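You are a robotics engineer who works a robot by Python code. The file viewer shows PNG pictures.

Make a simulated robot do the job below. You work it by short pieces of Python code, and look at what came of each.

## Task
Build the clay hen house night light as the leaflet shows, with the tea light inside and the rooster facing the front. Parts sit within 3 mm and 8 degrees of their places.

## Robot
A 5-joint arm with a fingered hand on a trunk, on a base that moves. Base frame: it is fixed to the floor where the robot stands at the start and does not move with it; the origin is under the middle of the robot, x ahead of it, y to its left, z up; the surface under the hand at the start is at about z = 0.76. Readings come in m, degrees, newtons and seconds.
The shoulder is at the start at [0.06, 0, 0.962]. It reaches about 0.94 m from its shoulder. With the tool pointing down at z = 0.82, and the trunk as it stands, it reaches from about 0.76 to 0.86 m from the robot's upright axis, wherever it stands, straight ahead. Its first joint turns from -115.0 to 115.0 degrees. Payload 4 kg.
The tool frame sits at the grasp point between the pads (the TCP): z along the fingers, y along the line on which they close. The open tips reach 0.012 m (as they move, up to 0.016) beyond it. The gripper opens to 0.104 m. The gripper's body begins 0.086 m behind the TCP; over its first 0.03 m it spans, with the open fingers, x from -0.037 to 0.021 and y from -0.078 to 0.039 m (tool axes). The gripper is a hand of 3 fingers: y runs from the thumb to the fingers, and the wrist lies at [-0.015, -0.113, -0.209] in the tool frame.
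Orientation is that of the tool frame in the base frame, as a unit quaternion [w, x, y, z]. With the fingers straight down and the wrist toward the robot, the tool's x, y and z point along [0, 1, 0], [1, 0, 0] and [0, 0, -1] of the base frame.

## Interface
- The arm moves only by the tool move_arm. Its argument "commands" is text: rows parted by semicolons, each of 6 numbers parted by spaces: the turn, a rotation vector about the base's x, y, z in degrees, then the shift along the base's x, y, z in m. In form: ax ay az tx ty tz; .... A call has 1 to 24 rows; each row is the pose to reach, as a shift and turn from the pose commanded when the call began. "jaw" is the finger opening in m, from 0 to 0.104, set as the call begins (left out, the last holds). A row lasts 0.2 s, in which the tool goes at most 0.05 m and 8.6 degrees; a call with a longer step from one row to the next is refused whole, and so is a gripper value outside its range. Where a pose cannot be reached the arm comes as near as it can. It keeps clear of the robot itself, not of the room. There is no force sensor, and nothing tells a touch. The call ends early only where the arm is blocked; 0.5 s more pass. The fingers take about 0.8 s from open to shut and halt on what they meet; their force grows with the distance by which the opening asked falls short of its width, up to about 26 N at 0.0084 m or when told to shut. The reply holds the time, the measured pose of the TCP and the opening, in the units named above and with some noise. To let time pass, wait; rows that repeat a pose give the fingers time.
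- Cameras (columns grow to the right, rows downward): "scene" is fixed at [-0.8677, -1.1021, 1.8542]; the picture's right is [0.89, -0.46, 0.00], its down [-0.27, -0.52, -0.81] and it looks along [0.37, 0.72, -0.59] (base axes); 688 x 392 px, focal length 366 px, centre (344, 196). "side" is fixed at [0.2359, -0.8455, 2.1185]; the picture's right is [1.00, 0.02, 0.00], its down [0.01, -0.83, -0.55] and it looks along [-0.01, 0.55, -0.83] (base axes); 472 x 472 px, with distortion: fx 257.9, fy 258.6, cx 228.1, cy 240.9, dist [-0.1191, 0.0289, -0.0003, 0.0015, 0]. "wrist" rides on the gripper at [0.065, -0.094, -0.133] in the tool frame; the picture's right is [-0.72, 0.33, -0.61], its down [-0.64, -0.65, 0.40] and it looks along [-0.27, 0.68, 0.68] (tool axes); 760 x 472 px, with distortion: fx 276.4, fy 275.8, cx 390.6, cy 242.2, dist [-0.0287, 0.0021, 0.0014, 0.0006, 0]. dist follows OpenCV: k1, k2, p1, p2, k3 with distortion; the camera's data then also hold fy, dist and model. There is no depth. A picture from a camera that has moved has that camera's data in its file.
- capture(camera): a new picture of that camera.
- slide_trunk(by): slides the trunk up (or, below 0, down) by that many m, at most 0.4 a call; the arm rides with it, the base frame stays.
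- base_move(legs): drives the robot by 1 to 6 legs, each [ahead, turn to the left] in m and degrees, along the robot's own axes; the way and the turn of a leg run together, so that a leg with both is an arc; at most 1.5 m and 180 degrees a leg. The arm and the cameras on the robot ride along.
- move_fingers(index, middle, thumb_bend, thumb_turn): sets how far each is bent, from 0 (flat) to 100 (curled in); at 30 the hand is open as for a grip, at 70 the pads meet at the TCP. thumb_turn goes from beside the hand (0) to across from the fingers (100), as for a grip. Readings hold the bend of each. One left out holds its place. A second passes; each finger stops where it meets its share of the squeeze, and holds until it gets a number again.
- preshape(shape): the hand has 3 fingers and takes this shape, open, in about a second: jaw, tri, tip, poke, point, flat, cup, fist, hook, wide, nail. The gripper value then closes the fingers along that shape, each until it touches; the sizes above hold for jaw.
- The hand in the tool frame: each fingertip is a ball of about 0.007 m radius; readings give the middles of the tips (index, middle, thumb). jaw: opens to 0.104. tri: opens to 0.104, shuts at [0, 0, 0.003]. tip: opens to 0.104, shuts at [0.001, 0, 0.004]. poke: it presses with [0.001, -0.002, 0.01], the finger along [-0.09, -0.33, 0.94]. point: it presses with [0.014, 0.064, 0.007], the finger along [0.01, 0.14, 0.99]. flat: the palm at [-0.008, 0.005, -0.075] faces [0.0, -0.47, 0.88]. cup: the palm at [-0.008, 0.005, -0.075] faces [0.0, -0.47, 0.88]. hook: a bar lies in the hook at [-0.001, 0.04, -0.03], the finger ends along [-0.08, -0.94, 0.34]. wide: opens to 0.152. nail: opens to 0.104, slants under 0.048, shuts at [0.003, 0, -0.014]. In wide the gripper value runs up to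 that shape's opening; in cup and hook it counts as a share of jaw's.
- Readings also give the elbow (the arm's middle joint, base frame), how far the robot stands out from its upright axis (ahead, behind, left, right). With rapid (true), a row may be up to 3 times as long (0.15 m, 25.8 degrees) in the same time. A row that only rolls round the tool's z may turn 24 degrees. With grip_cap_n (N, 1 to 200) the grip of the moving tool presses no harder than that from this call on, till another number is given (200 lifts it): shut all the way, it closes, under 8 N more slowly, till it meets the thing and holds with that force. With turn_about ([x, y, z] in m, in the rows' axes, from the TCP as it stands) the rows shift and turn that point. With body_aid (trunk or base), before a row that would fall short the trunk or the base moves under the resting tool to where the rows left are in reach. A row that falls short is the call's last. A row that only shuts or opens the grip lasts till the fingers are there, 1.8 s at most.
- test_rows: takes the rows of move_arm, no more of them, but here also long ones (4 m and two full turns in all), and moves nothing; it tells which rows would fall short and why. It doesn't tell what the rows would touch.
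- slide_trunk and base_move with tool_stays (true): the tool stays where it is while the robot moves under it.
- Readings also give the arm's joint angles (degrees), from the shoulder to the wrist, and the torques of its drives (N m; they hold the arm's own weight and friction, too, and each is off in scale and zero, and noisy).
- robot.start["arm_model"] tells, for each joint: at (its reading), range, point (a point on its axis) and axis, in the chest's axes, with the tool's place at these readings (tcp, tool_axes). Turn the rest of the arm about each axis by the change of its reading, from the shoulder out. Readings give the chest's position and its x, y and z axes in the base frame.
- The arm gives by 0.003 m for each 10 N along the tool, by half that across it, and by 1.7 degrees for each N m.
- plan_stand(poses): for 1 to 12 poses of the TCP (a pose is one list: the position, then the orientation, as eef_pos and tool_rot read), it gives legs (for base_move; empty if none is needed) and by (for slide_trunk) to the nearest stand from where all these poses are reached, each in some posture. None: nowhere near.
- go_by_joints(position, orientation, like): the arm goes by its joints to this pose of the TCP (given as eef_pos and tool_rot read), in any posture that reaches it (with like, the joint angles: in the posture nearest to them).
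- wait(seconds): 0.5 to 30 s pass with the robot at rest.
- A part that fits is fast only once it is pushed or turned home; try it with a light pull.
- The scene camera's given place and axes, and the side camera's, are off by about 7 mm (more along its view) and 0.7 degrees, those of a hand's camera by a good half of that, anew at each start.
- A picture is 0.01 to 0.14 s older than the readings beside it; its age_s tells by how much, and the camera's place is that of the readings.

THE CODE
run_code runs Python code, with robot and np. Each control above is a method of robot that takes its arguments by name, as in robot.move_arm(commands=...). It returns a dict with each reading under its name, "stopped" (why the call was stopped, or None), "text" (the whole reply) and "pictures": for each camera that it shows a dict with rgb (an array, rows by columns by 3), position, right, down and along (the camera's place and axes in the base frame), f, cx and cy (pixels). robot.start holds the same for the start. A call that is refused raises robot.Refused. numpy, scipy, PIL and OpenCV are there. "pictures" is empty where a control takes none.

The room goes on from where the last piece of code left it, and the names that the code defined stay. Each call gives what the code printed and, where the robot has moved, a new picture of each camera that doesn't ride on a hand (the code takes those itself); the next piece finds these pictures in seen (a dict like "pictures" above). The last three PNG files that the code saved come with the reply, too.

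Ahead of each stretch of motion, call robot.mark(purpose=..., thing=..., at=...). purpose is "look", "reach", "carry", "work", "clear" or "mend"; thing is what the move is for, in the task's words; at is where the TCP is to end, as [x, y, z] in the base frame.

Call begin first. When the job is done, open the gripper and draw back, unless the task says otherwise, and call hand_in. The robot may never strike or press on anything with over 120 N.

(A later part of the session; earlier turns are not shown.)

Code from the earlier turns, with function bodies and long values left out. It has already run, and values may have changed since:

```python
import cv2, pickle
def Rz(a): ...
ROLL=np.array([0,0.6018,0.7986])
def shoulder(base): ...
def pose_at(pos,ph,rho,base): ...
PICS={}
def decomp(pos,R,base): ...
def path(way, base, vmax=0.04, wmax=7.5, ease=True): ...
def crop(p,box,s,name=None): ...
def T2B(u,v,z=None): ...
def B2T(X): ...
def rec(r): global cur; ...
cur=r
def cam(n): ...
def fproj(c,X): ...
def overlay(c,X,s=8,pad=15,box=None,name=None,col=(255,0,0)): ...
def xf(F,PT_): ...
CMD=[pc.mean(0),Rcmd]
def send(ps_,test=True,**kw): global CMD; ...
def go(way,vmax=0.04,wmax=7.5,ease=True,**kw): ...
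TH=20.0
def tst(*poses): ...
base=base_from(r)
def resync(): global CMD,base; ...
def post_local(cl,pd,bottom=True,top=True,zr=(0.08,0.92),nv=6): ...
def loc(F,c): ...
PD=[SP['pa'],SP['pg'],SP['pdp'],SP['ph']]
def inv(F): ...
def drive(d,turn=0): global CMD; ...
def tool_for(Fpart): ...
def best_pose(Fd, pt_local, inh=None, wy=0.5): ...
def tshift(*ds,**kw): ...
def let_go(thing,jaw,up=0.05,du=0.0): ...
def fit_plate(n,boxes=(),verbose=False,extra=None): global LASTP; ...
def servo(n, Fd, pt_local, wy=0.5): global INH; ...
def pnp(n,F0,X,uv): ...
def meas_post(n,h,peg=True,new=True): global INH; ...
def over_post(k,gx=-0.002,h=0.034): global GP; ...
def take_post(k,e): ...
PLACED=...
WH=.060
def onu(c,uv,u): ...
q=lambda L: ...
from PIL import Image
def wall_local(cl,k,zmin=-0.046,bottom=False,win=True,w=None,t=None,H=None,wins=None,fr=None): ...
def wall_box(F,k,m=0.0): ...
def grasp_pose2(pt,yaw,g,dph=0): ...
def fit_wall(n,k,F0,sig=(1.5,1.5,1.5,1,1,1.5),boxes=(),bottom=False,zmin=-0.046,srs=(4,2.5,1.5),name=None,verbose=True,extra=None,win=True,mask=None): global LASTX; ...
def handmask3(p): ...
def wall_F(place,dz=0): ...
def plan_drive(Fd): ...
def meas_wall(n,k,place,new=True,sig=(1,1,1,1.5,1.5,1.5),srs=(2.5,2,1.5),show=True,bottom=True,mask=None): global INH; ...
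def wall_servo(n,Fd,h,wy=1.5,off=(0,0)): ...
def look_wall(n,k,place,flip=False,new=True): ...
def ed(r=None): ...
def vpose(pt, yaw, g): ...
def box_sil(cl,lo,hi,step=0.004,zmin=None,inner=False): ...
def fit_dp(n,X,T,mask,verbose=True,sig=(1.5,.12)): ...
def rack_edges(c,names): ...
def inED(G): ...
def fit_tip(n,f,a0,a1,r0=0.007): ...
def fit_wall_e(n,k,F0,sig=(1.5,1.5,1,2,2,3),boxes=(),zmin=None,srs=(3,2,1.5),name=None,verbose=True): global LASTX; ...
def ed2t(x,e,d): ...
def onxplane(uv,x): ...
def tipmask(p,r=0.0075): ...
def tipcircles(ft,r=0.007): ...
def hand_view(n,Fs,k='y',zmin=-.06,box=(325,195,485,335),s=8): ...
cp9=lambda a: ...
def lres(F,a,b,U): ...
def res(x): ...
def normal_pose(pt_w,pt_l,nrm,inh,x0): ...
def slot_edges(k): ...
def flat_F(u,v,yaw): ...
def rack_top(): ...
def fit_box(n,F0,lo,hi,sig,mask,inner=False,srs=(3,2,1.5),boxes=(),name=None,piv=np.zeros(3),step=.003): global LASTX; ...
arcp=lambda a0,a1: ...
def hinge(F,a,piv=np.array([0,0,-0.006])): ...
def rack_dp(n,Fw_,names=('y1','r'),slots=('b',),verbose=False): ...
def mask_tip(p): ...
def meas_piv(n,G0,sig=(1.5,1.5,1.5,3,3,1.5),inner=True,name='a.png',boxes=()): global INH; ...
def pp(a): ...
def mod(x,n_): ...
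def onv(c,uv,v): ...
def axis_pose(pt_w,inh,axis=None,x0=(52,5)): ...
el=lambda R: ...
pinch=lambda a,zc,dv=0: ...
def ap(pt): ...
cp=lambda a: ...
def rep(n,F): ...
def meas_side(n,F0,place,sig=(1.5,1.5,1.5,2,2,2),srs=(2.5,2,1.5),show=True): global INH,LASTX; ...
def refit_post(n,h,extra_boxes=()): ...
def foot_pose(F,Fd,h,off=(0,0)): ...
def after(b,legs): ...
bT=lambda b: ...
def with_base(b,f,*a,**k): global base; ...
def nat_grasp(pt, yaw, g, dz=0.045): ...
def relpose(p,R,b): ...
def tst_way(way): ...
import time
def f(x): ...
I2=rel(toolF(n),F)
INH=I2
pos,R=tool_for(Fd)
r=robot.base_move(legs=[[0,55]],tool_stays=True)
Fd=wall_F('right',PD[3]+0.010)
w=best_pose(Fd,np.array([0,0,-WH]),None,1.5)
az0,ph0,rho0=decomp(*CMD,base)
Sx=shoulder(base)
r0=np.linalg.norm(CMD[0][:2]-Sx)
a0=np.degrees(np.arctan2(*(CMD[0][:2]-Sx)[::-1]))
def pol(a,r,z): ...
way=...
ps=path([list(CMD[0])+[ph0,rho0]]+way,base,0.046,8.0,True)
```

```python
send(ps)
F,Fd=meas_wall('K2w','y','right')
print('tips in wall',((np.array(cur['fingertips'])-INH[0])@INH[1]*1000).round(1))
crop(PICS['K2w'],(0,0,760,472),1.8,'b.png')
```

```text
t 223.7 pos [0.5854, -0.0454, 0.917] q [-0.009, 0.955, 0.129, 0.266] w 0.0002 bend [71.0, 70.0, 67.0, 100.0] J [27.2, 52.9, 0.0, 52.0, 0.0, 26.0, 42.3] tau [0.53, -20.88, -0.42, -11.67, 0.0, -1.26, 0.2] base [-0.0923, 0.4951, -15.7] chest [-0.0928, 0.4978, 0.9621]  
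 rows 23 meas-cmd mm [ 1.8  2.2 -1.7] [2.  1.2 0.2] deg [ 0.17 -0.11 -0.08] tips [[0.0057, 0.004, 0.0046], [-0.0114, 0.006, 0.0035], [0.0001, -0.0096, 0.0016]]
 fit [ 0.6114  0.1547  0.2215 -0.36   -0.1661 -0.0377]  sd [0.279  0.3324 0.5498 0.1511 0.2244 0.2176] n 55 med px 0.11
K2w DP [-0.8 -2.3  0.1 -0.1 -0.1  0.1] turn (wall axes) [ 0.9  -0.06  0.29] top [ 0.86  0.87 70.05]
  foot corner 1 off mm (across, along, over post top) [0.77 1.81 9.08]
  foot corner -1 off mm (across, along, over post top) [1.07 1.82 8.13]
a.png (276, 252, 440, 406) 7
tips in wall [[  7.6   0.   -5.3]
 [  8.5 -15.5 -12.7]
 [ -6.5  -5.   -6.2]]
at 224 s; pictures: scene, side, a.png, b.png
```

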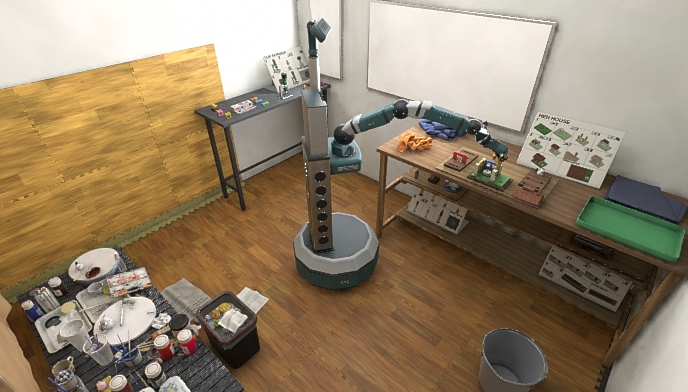

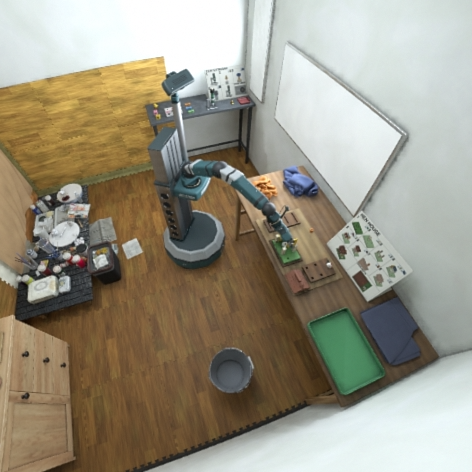

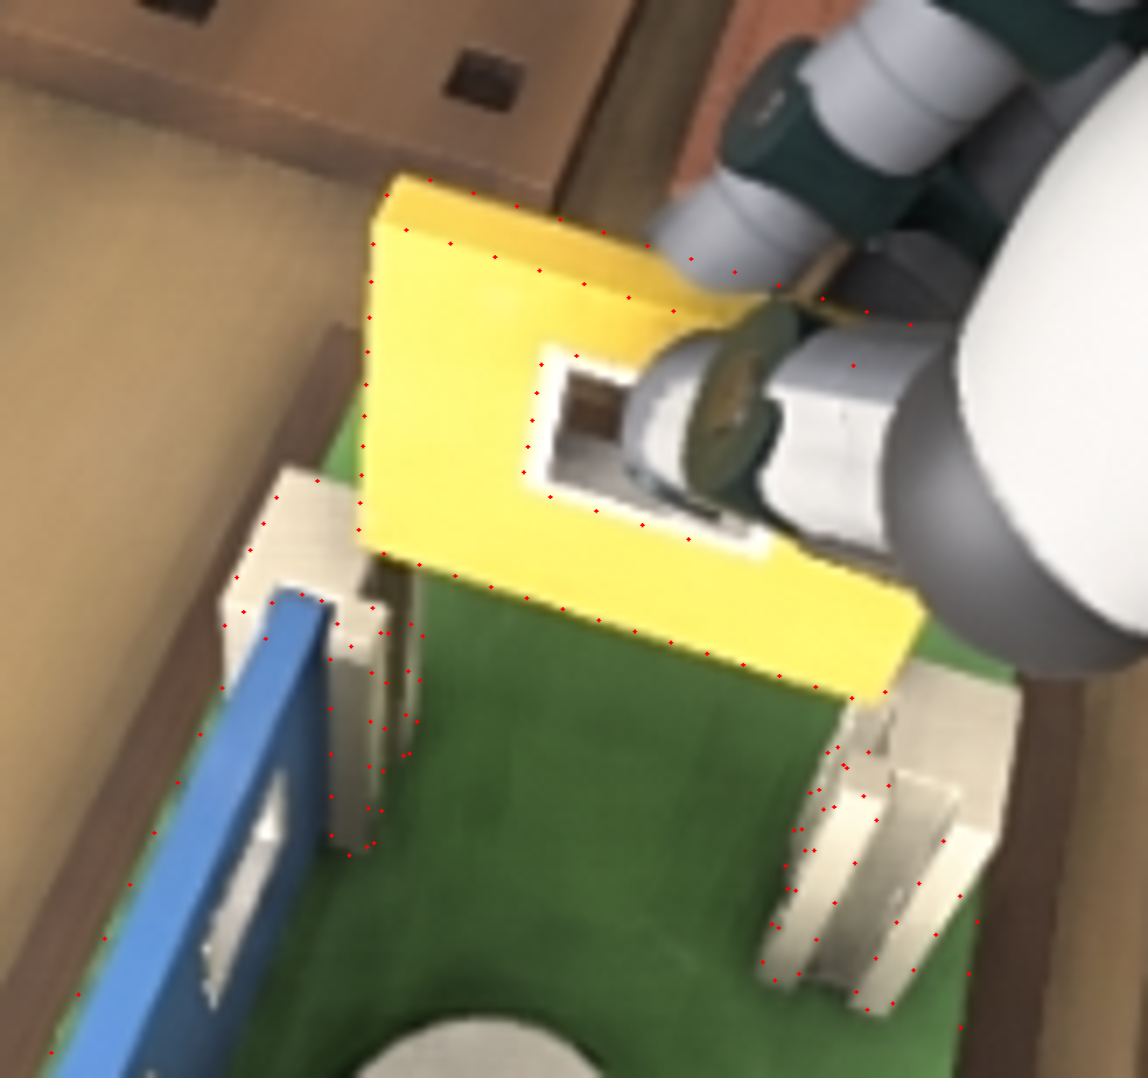

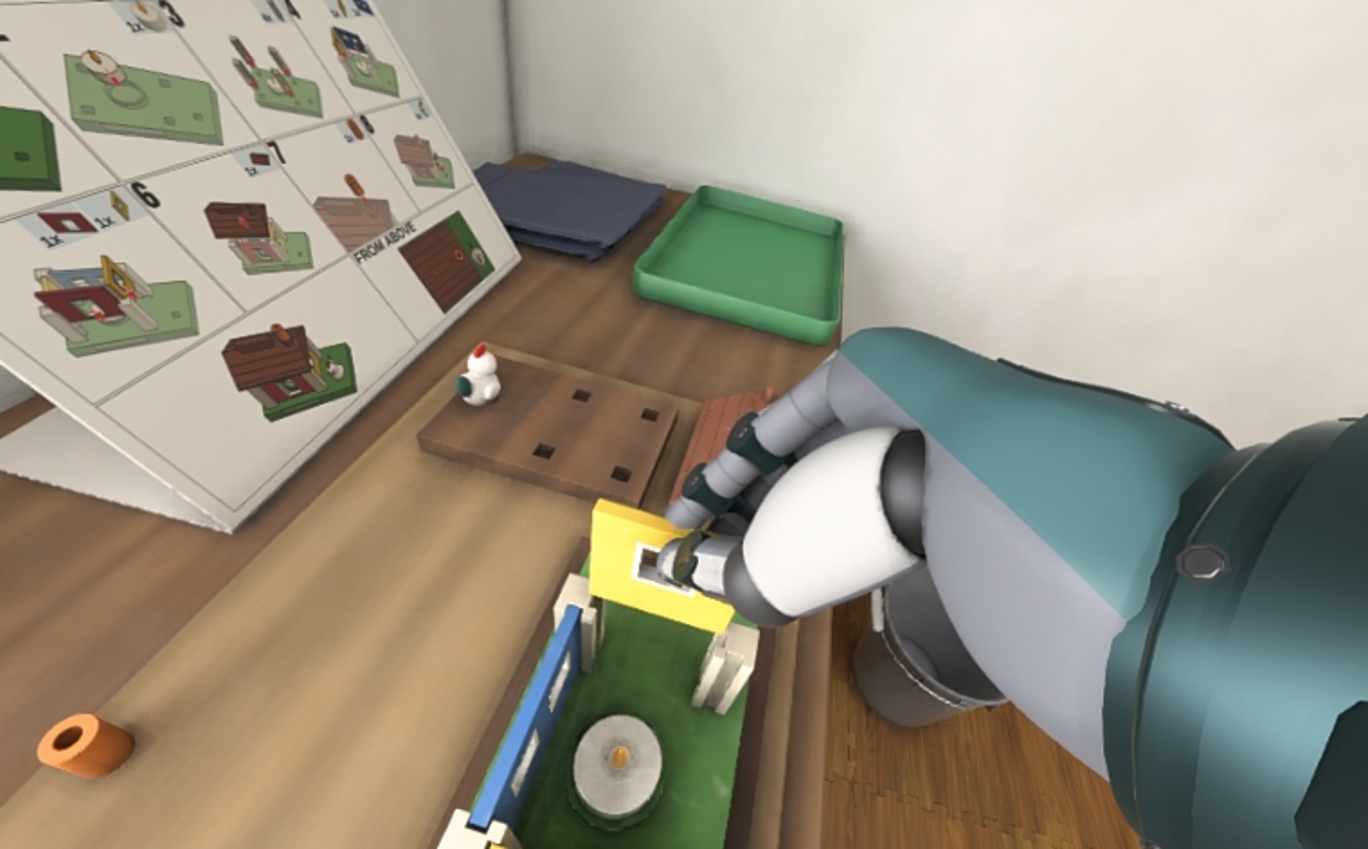

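```python
w=wall_servo('K2w',Fd,0.0035); print(B2T((np.array(w[:3])-CMD[0])*1000))
go([w])
F,Fd=meas_wall('K3w','y','right')
print('tips in wall',((np.array(cur['fingertips'])-INH[0])@INH[1]*1000).round(1))
n='K3w'; c=cam(n)
X=np.vstack([xf(PLACED[h],post_local(loc(PLACED[h],c),PD,nv=5))[0] for h in ('FR','BR')])
overlay(c,X,box=(295,300,440,410),s=10,name='b.png');
```

```text
rest of turn [ 0.31 -0.6   0.31] joints [27. 53. 52. 26. 42.]
[-1.5072  0.5485 -5.0789]
t 224.3 pos [0.5834, -0.0453, 0.9134] q [-0.011, 0.956, 0.128, 0.262] w 0.0003 bend [71.0, 70.0, 67.0, 100.0] J [27.3, 53.1, 0.0, 52.0, 0.0, 26.2, 42.2] tau [0.3, -21.66, -0.15, -11.31, 0.0, -1.12, 0.17] base [-0.0923, 0.4951, -15.7] chest [-0.093, 0.4978, 0.9621]  
 rows 1 meas-cmd mm [ 2.3  0.9 -0.7] [1.6 1.3 1.6] deg [ 0.09 -0.11  0.03] tips [[0.0057, 0.004, 0.0046], [-0.0118, 0.0061, 0.0038], [0.0001, -0.0096, 0.0016]]
 fit [-0.1423  0.1929 -0.5016 -0.5619 -0.3791  0.265 ]  sd [0.2893 0.3394 0.5545 0.1645 0.252  0.2193] n 55 med px 0.1
K3w DP [-1.6 -1.5 -0.3 -0.  -0.1 -0.1] turn (wall axes) [ 0.72 -0.35  0.55] top [ 0.52 -1.17 65.05]
  foot corner 1 off mm (across, along, over post top) [ 0.59 -0.42  3.99]
  foot corner -1 off mm (across, along, over post top) [ 1.17 -0.41  3.23]
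a.png (276, 252, 440, 405) 7
tips in wall [[  7.8   0.1  -4.9]
 [  8.7 -15.7 -12.7]
 [ -6.3  -4.9  -5.6]]
b.png (295, 300, 440, 410) 10
at 224 s; pictures: scene, side, a.png, b.png
```

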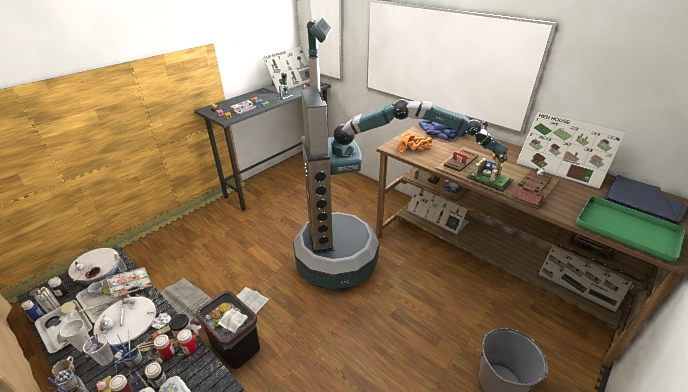

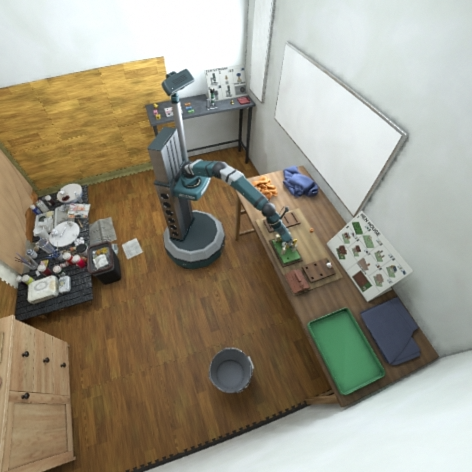

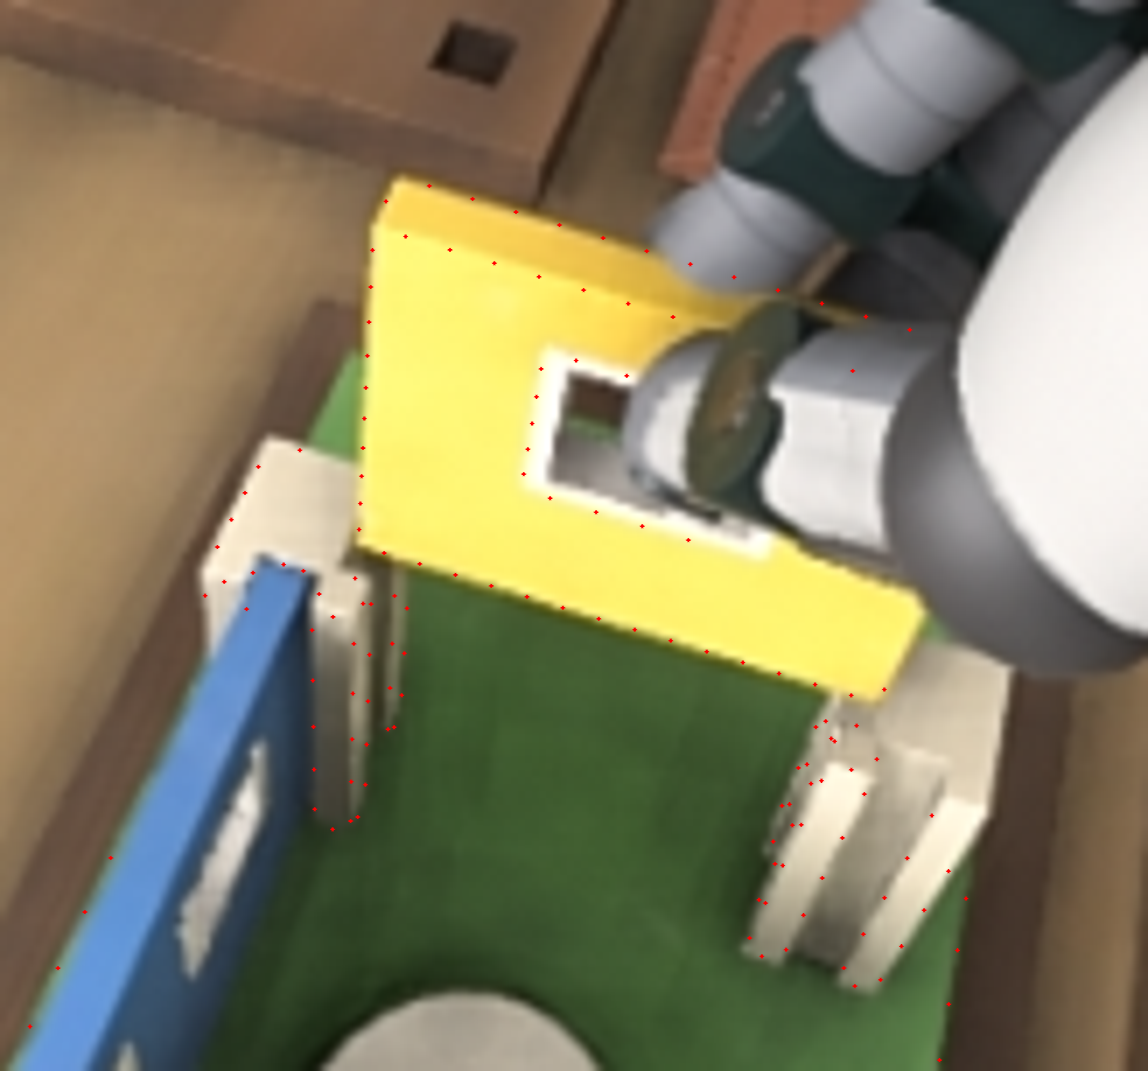

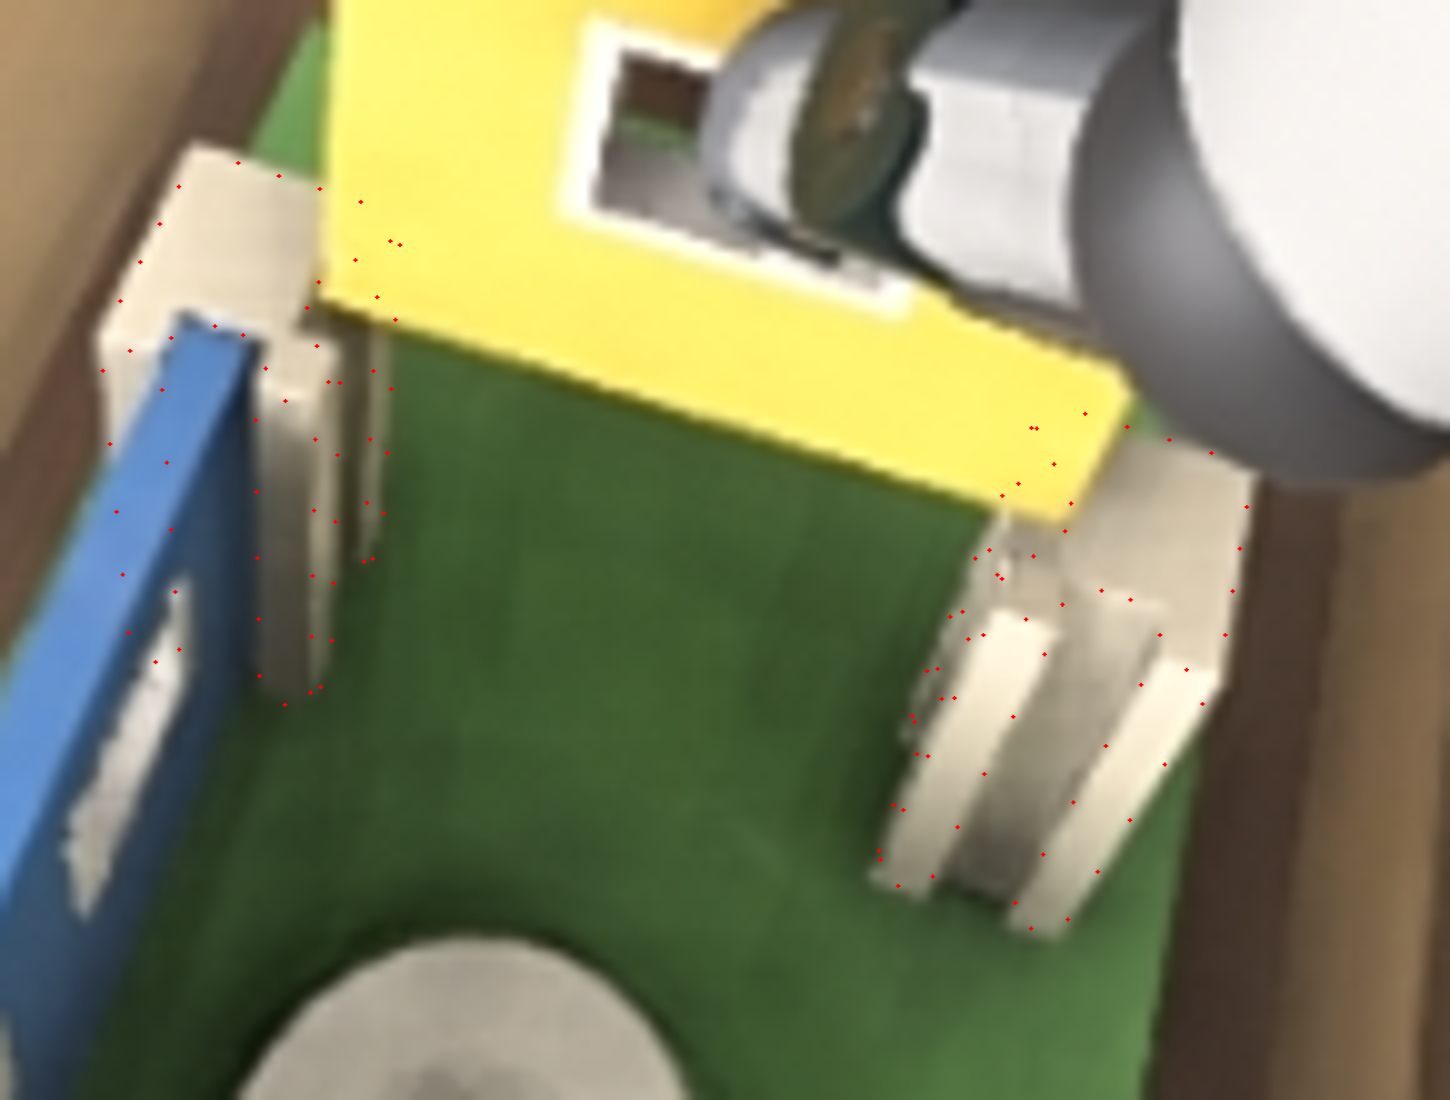

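```python
w1=wall_servo('K3w',Fd,0.002); w2=wall_servo('K3w',Fd,-0.007); print(B2T((np.array(w1[:3])-CMD[0])*1000))
P=lambda w:(np.array(w[:3]),pose_at(w[:3],w[3],w[4],base)[0])
wm=(np.array(w1)+np.array(w2))/2
send([P(w1),P(wm),P(w2)])
F,Fd=meas_wall('K4w','y','right')
print('tips in wall',((np.array(cur['fingertips'])-INH[0])@INH[1]*1000).round(1))
```

```text
rest of turn [ 0.35 -0.67  0.34] joints [27. 53. 51. 27. 42.]
 rest of turn [ 0.35 -0.67  0.34] joints [27. 54. 52. 26. 42.]
[ 0.4594  0.2178 -1.6302]
t 225.1 pos [0.5825, -0.0461, 0.9014] q [-0.015, 0.957, 0.126, 0.26] w 0.0003 bend [71.0, 70.0, 67.0, 100.0] J [27.3, 53.9, 0.0, 52.1, 0.0, 26.0, 42.4] tau [1.06, -20.74, -0.43, -11.61, 0.07, -1.27, 0.2] base [-0.0923, 0.4951, -15.7] chest [-0.093, 0.4979, 0.9621]  
 rows 3 meas-cmd mm [ 1.4 -1.2 -1.5] [0.4 0.2 0.3] deg [ 0.   -0.01  0.06] tips [[0.0062, 0.0038, 0.0032], [-0.0103, 0.0062, 0.0043], [0.0001, -0.0096, 0.0016]]
 fit [-0.0459  0.1012 -0.2686 -0.6834 -0.3711  1.1765]  sd [0.3055 0.3929 0.6462 0.1871 0.2797 0.2416] n 51 med px 0.09
K4w DP [-1.   0.4  0.1 -0.1  0.1 -0.1] turn (wall axes) [ 0.53 -0.45  1.55] top [ 0.34 -1.01 53.72]
  foot corner 1 off mm (across, along, over post top) [-0.01 -0.46 -7.44]
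  foot corner -1 off mm (across, along, over post top) [ 1.62 -0.44 -8.  ]
a.png (276, 253, 440, 402) 7
tips in wall [[  7.6  -0.3  -3.3]
 [  8.6 -14.4 -12.2]
 [ -6.4  -4.7  -5.3]]
at 225 s; pictures: scene, side, a.png
```

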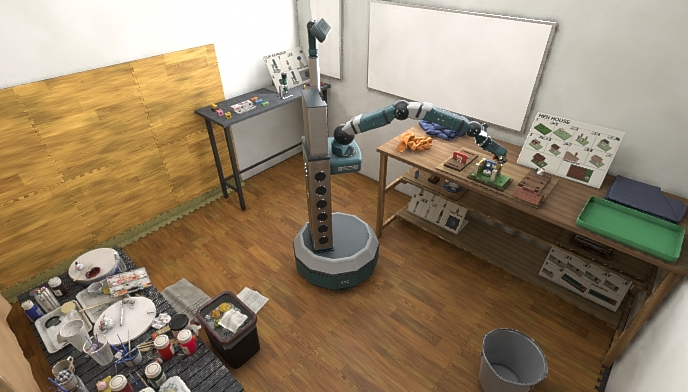

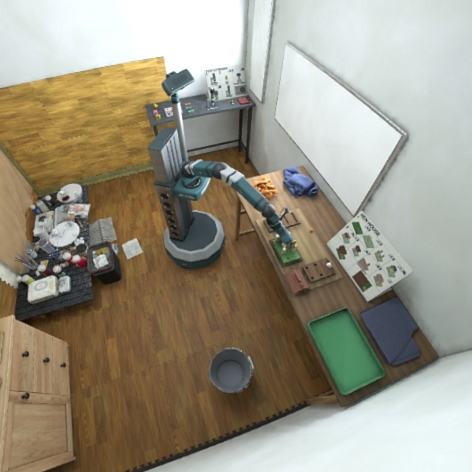

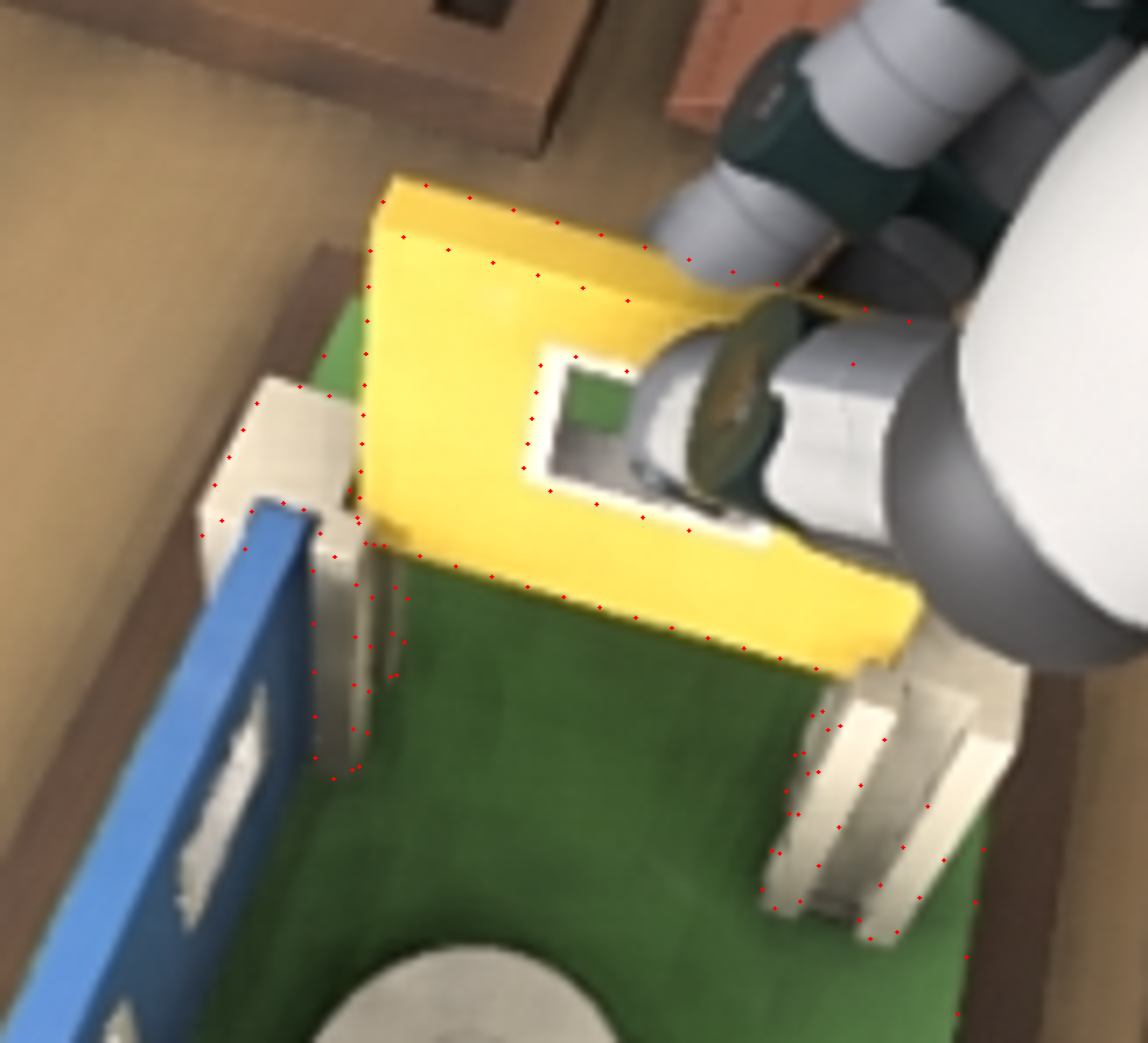

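```python
tshift([0.1,0.4,-8],[0.3,0.5,-22],[0.4,0.5,-36],[0.5,0.5,-47],[0.5,0.5,-52.3])
F,Fd=meas_wall('K5w','y','right',bottom=True)
print('tips in wall',((np.array(cur['fingertips'])-INH[0])@INH[1]*1000).round(1))
```

```text
t 226.5 pos [0.5849, -0.0454, 0.8494] q [-0.015, 0.957, 0.126, 0.261] w 0.0003 bend [71.0, 70.0, 67.0, 100.0] J [27.3, 57.0, 0.0, 54.9, 0.0, 20.1, 42.4] tau [0.75, -21.46, -0.02, -11.36, 0.08, -1.36, 0.15] base [-0.0923, 0.4951, -15.7] chest [-0.0929, 0.4978, 0.9621]  
 rows 5 meas-cmd mm [ 1.9 -0.  -0.3] [2.5 0.2 0.6] deg [-0.03 -0.12  0.01] tips [[0.0062, 0.0038, 0.0032], [-0.0103, 0.0062, 0.0043], [0.0001, -0.0096, 0.0016]]
 fit [ 0.0623  0.0917  0.1226  0.3083  0.4355 -0.6245]  sd [0.3663 0.4411 0.7296 0.2248 0.5071 0.3614] n 42 med px 0.1
K5w DP [-0.9 -0.9 -0.6 -0.1  0.  -0.2] turn (wall axes) [ 0.34 -0.09  0.8 ] top [0.07 0.04 2.07]
  foot corner 1 off mm (across, along, over post top) [ -0.26   0.4  -59.2 ]
  foot corner -1 off mm (across, along, over post top) [  0.58   0.4  -59.56]
a.png (278, 253, 440, 405) 7
tips in wall [[  7.7  -0.3  -3.3]
 [  8.9 -14.3 -12.4]
 [ -6.2  -4.9  -5.5]]
at 227 s; pictures: scene, side, a.png
```

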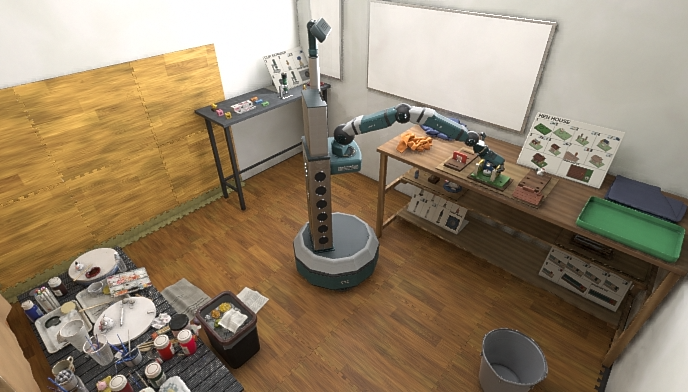

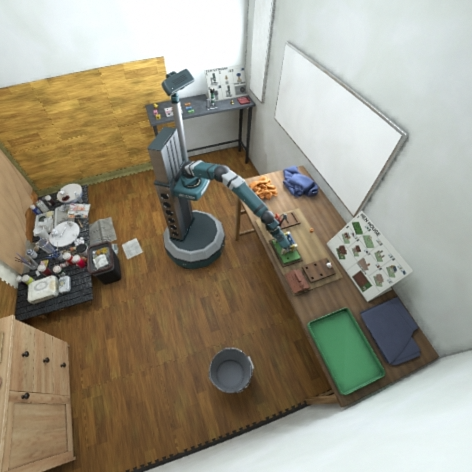

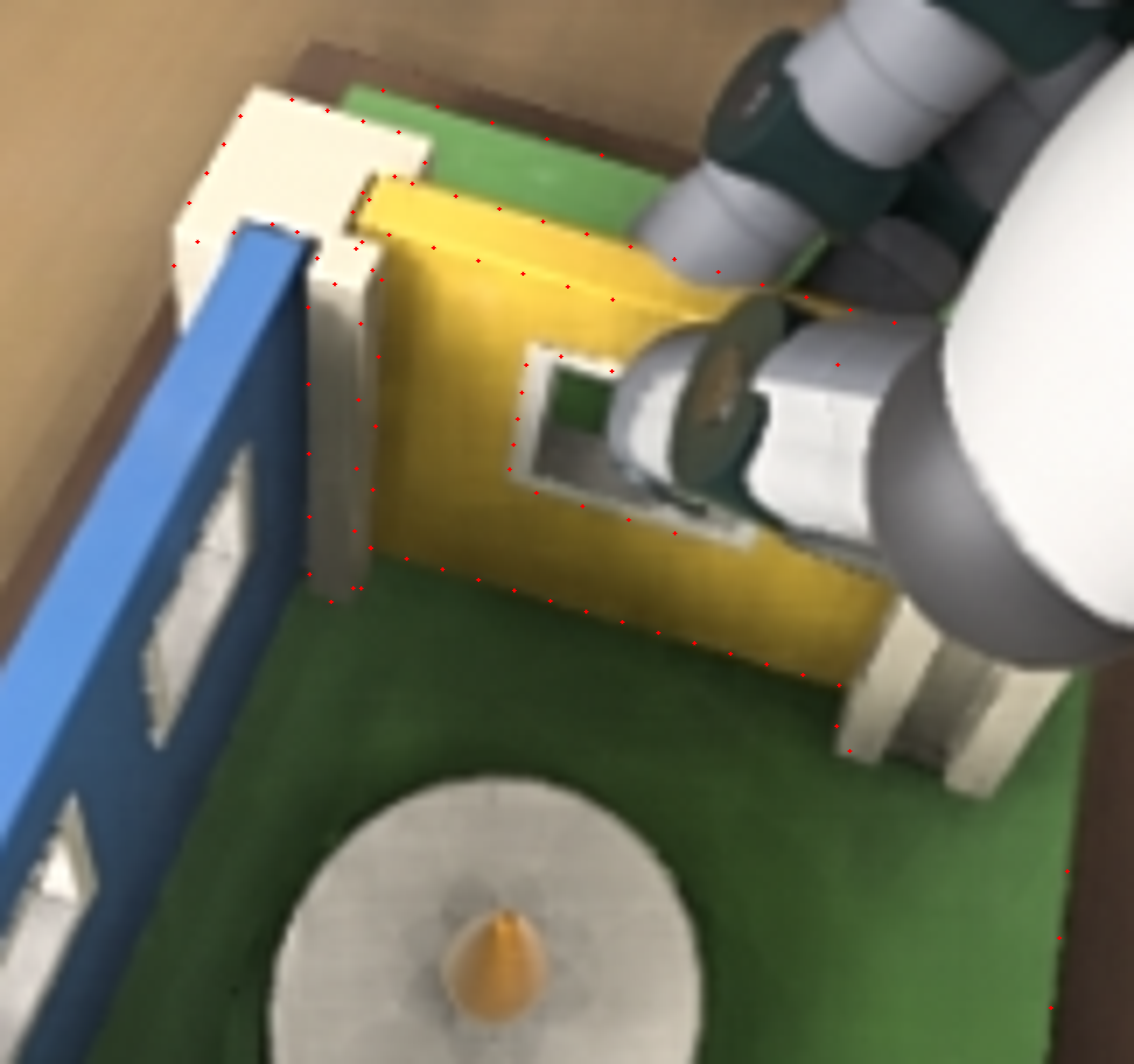

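```python
tshift([0,0,-1.8])
let_go('yellow wall',0.022,up=0.05,du=-0.01)
look_wall('K6w','y','right')
crop(PICS['K6w'],(0,0,760,472),1.8,'b.png')
```

```text
t 227.3 pos [0.5838, -0.0458, 0.8479] q [-0.015, 0.957, 0.126, 0.261] w 0.0003 bend [71.0, 70.0, 67.0, 100.0] J [27.3, 57.1, 0.0, 54.9, 0.0, 19.9, 42.4] tau [1.54, -20.67, -0.49, -10.27, 0.03, -0.82, 0.07] base [-0.0923, 0.4951, -15.7] chest [-0.093, 0.4979, 0.9622]  
 rows 1 meas-cmd mm [ 1.5 -0.7  0.6] [ 1.4 -0.2  0.9] deg [-0.13 -0.2   0.01] tips [[0.0062, 0.0038, 0.0032], [-0.0103, 0.0062, 0.0043], [0.0001, -0.0096, 0.0016]]
t 228.4 pos [0.5838, -0.0464, 0.8469] q [-0.015, 0.957, 0.126, 0.261] w 0.0239 bend [61.0, 61.0, 62.0, 100.0] J [27.3, 57.1, 0.0, 54.9, 0.0, 19.9, 42.4] tau [0.14, -21.36, -0.57, -11.09, 0.04, -1.19, 0.14] base [-0.0923, 0.4951, -15.7] chest [-0.0929, 0.4978, 0.9621]  
 rows 1 meas-cmd mm [ 2.7 -0.3 -1.2] [ 1.4 -0.8 -0.1] deg [ 0.05 -0.12 -0.09] tips [[0.0064, 0.0191, 0.0042], [-0.0117, 0.0193, 0.0039], [0.0002, -0.0202, 0.0028]]
t 229.6 pos [0.5754, -0.0383, 0.8969] q [-0.014, 0.957, 0.126, 0.26] w 0.024 bend [62.0, 62.0, 61.0, 100.0] J [27.3, 51.7, 0.0, 56.8, 0.0, 23.3, 42.4] tau [0.54, -20.22, -0.52, -11.76, 0.03, -1.03, 0.13] base [-0.0923, 0.4951, -15.7] chest [-0.093, 0.4979, 0.9621]  
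 rows 4 meas-cmd mm [ 1.3 -1.  -0. ] [ 0.3  0.5 -0.1] deg [-0.13 -0.14  0.04] tips [[0.006, 0.0178, 0.0037], [-0.0119, 0.0179, 0.0039], [-0.0004, -0.0183, 0.0027]]
 fit [ 0.2119 -0.698   0.4539 -0.4428 -0.091   0.0842]  sd [0.3492 0.3917 0.7575 0.2139 0.5163 0.3547] n 39 med px 0.11
right off mm [ 0.73 -0.04  0.45] turn [-0.07 -0.45  0.08] DP [-0.4  0.1 -1.  -0.2 -0.  -0.1]
a.png (220, 276, 422, 472) 5
at 230 s; pictures: scene, side, a.png, b.png
```

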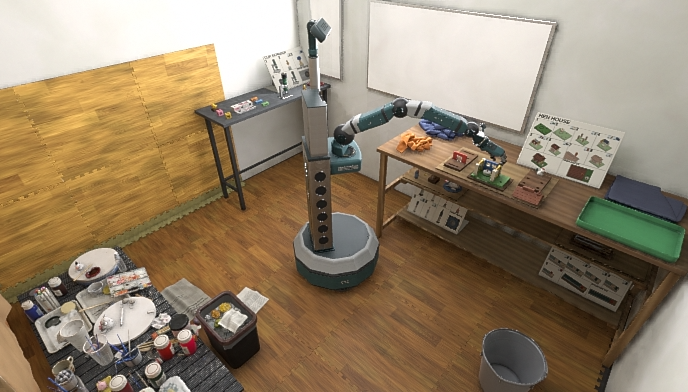

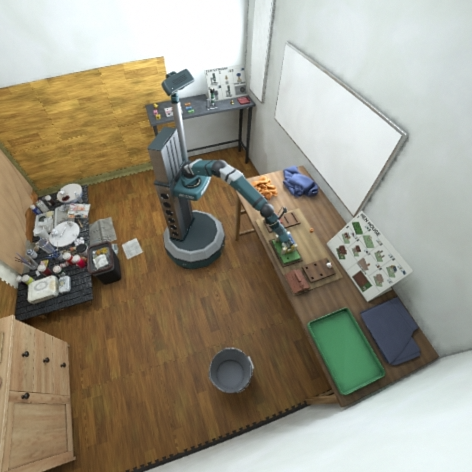

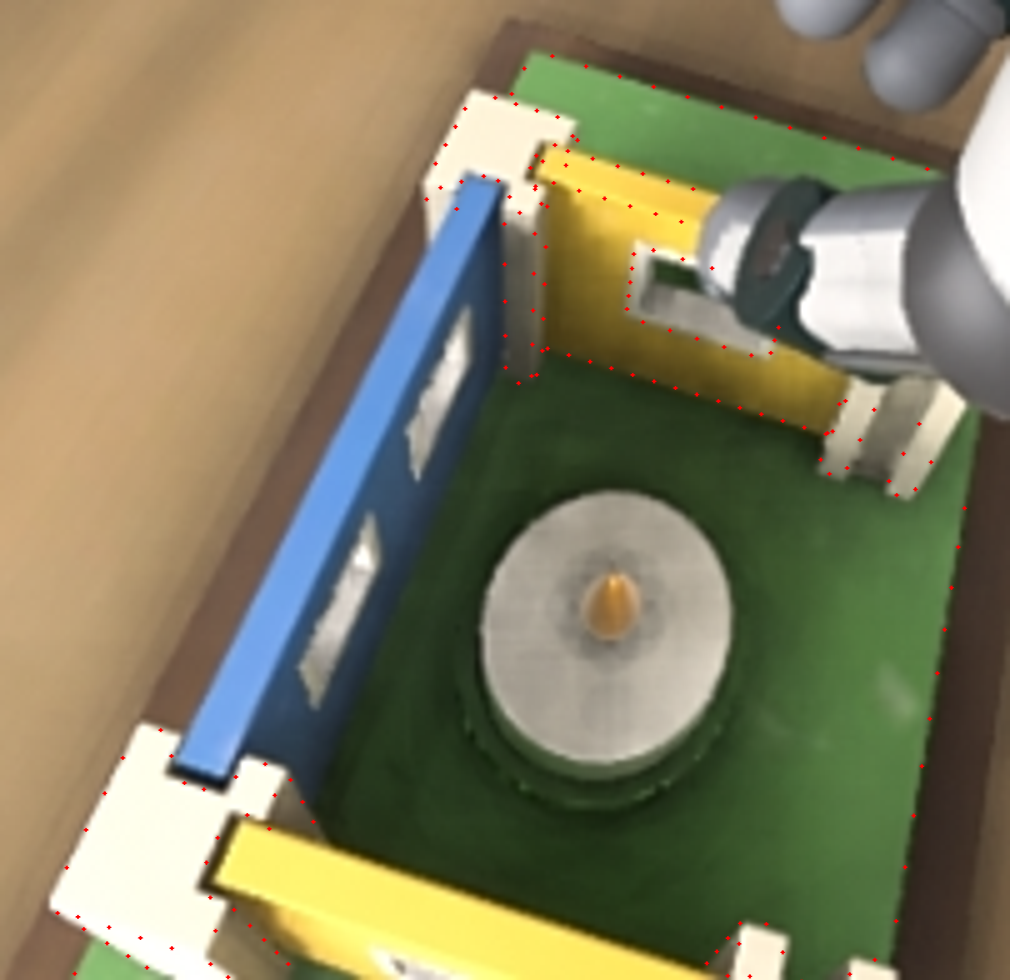

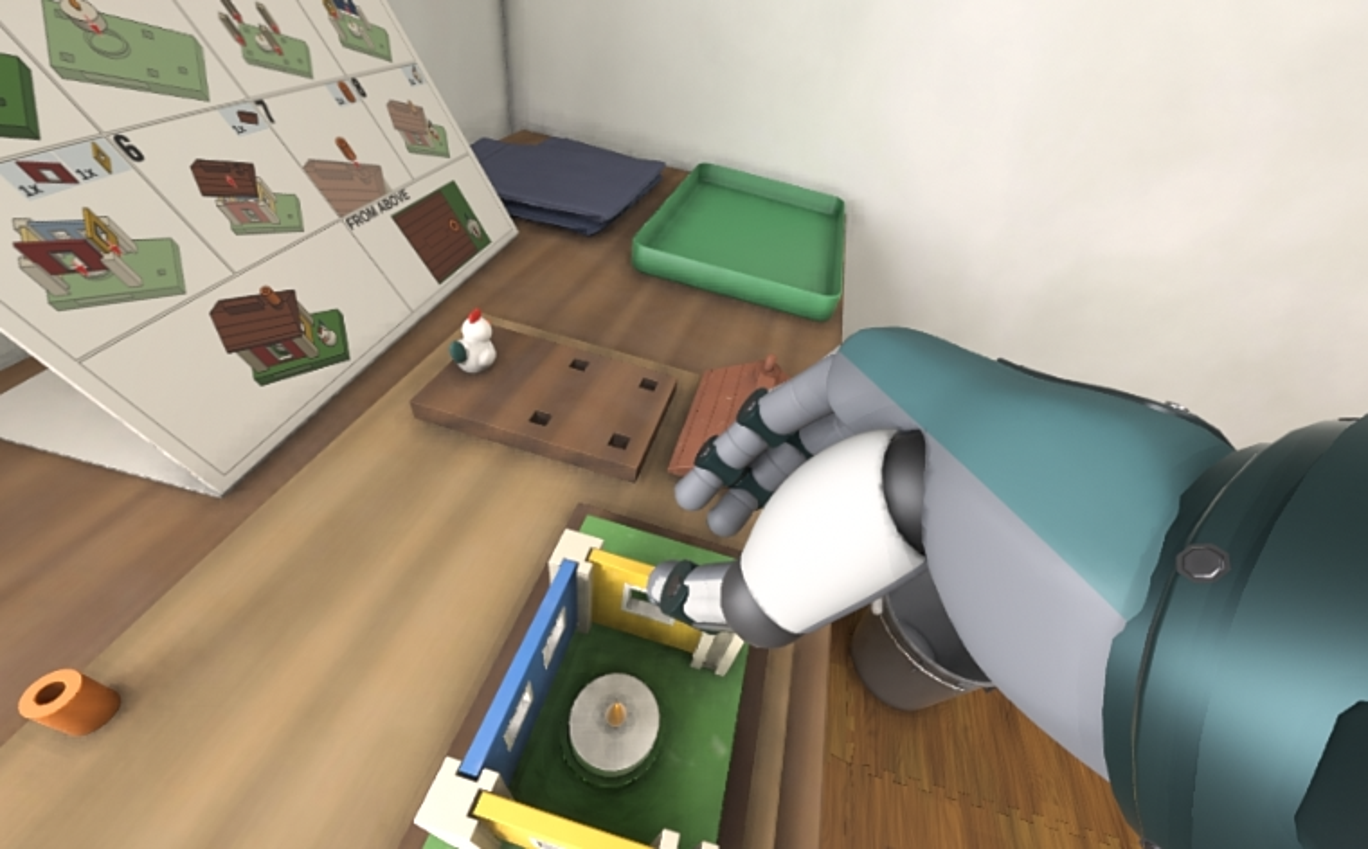

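```python
rc=T2B(0.50,-0.425,0.79)
out=[]
for n,p in PICS.items():
    if p['rgb'].shape[1]!=760: continue
    c=cam(n); d=(rc-c['position'])@c['along']
    if d<0.03: continue
    uv=fproj(c,rc[None])[0]
    if 0<uv[0]<760 and 0<uv[1]<472: out.append((n,uv.round(),round(float(np.linalg.norm(rc-c['position'])),3),B2T(c['position']).round(3),int(handmask3(p)[int(uv[1]),int(uv[0])]>0) if 'reading' in p else -1))
for o in out: print(o)
```

```text
('W0', array([176., 330.]), 0.373, array([ 0.439, -0.393,  1.157]), 0)
('T5', array([532., 396.]), 0.373, array([ 0.477, -0.097,  0.965]), 0)
('T6', array([546., 394.]), 0.368, array([ 0.476, -0.095,  0.951]), 0)
('T7', array([552., 396.]), 0.364, array([ 0.476, -0.095,  0.942]), 0)
('T8', array([496., 396.]), 0.398, array([ 0.474, -0.095,  1.01 ]), 0)
('P0', array([411., 298.]), 0.325, array([ 0.58 , -0.304,  1.082]), 1)
('P1', array([414., 299.]), 0.326, array([ 0.581, -0.302,  1.08 ]), 1)
('D3w', array([234., 407.]), 0.272, array([ 0.479, -0.309,  1.035]), 0)
('D4w', array([343., 464.]), 0.351, array([ 0.477, -0.175,  1.035]), 0)
('A3w', array([285., 436.]), 0.302, array([ 0.48 , -0.267,  1.047]), 0)
('B1w', array([201., 439.]), 0.206, array([ 0.503, -0.329,  0.972]), 0)
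('B2w', array([230., 457.]), 0.178, array([ 0.504, -0.329,  0.939]), 0)
('B3w', array([296., 328.]), 0.281, array([ 0.406, -0.288,  1.017]), 0)
('B4w', array([430., 414.]), 0.355, array([ 0.41 , -0.126,  0.958]), 0)
('B5wa', array([434., 413.]), 0.353, array([ 0.409, -0.125,  0.953]), 0)
('B6w', array([432., 412.]), 0.354, array([ 0.409, -0.126,  0.957]), 0)
('B7w', array([429., 416.]), 0.353, array([ 0.41 , -0.128,  0.957]), 0)
('B8w', array([429., 414.]), 0.355, array([ 0.408, -0.127,  0.958]), 0)
('B9w', array([425., 422.]), 0.354, array([ 0.408, -0.127,  0.958]), 0)
('B10w', array([426., 424.]), 0.353, array([ 0.408, -0.127,  0.956]), 0)
('B11w', array([425., 424.]), 0.354, array([ 0.409, -0.127,  0.958]), 0)
('B12w', array([431., 414.]), 0.356, array([ 0.408, -0.125,  0.958]), 0)
('B13w', array([433., 415.]), 0.354, array([ 0.409, -0.126,  0.956]), 0)
('B14w', array([431., 415.]), 0.354, array([ 0.41 , -0.126,  0.958]), 0)
('B15w', array([412., 411.]), 0.366, array([ 0.41 , -0.127,  0.982]), 0)
('B16w', array([434., 429.]), 0.414, array([ 0.409, -0.069,  0.982]), 0)
('B17w', array([467., 349.]), 0.361, array([ 0.439, -0.119,  0.971]), 0)
('B18w', array([470., 347.]), 0.358, array([ 0.438, -0.119,  0.966]), 0)
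('B19w', array([476., 346.]), 0.354, array([ 0.439, -0.119,  0.957]), 0)
('B20w', array([439., 353.]), 0.383, array([ 0.438, -0.118,  1.012]), 1)
('C3w', array([348., 375.]), 0.331, array([ 0.407, -0.237,  1.046]), 0)
('C4w', array([484., 466.]), 0.424, array([ 0.4  , -0.052,  0.965]), 0)
('C5w', array([484., 464.]), 0.425, array([ 0.398, -0.051,  0.964]), 0)
('C6wa', array([488., 463.]), 0.424, array([ 0.397, -0.05 ,  0.959]), 0)
('C6wb', array([495., 465.]), 0.42, array([ 0.397, -0.051,  0.95 ]), 0)
('C7w', array([449., 456.]), 0.448, array([ 0.396, -0.05 ,  1.011]), 0)
('E0w', array([449., 456.]), 0.448, array([ 0.396, -0.05 ,  1.011]), 0)
('G8w', array([741., 286.]), 0.53, array([0.643, 0.028, 1.026]), 1)
('K2w', array([424., 253.]), 0.398, array([ 0.532, -0.137,  1.063]), 0)
('K3w', array([423., 249.]), 0.394, array([ 0.531, -0.138,  1.059]), 0)
('K4w', array([425., 242.]), 0.387, array([ 0.532, -0.14 ,  1.049]), 0)
('K5w', array([437., 214.]), 0.354, array([ 0.533, -0.139,  0.997]), 0)
('K6w', array([424., 236.]), 0.391, array([ 0.528, -0.13 ,  1.045]), 0)
at 230 s; pictures: none, as the robot has not moved
```

```python
def roofbox(n,pad=15):
    c=cam(n); P=np.array([T2B(u,v,z) for u in(0.44,0.56) for v in(-0.36,-0.49) for z in(0.765,0.83)]); uv=fproj(c,P)
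    return (max(0,int(uv[:,0].min()-pad)),max(0,int(uv[:,1].min()-pad)),min(760,int(uv[:,0].max()+pad)),min(472,int(uv[:,1].max()+pad)))
def gridcrop(n,box,s,name,step=10):
    im=np.array(crop(PICS[n],box,s))
    for x in range((box[0]//step+1)*step,box[2],step):
        cv2.line(im,(int((x+.5-box[0])*s),0),(int((x+.5-box[0])*s),8),(0,255,255),1); 
        if x%(2*step)==0: cv2.putText(im,str(x),(int((x+.5-box[0])*s)-14,22),0,.45,(0,255,255),1)
    for y in range((box[1]//step+1)*step,box[3],step):
        cv2.line(im,(0,int((y+.5-box[1])*s)),(8,int((y+.5-box[1])*s)),(0,255,255),1)
        if y%(2*step)==0: cv2.putText(im,str(y),(10,int((y+.5-box[1])*s)+4),0,.45,(0,255,255),1)
    Image.fromarray(im).save(name); print(name,n,box,s)
for n,nm in (('B3w','a.png'),('D3w','b.png'),('W0','c.png')):
    b=roofbox(n); gridcrop(n,b,7,nm)
```

```text
a.png B3w (157, 210, 401, 452) 7
b.png D3w (44, 270, 367, 472) 7
c.png W0 (53, 236, 282, 442) 7
at 230 s; pictures: a.png, c.png
```

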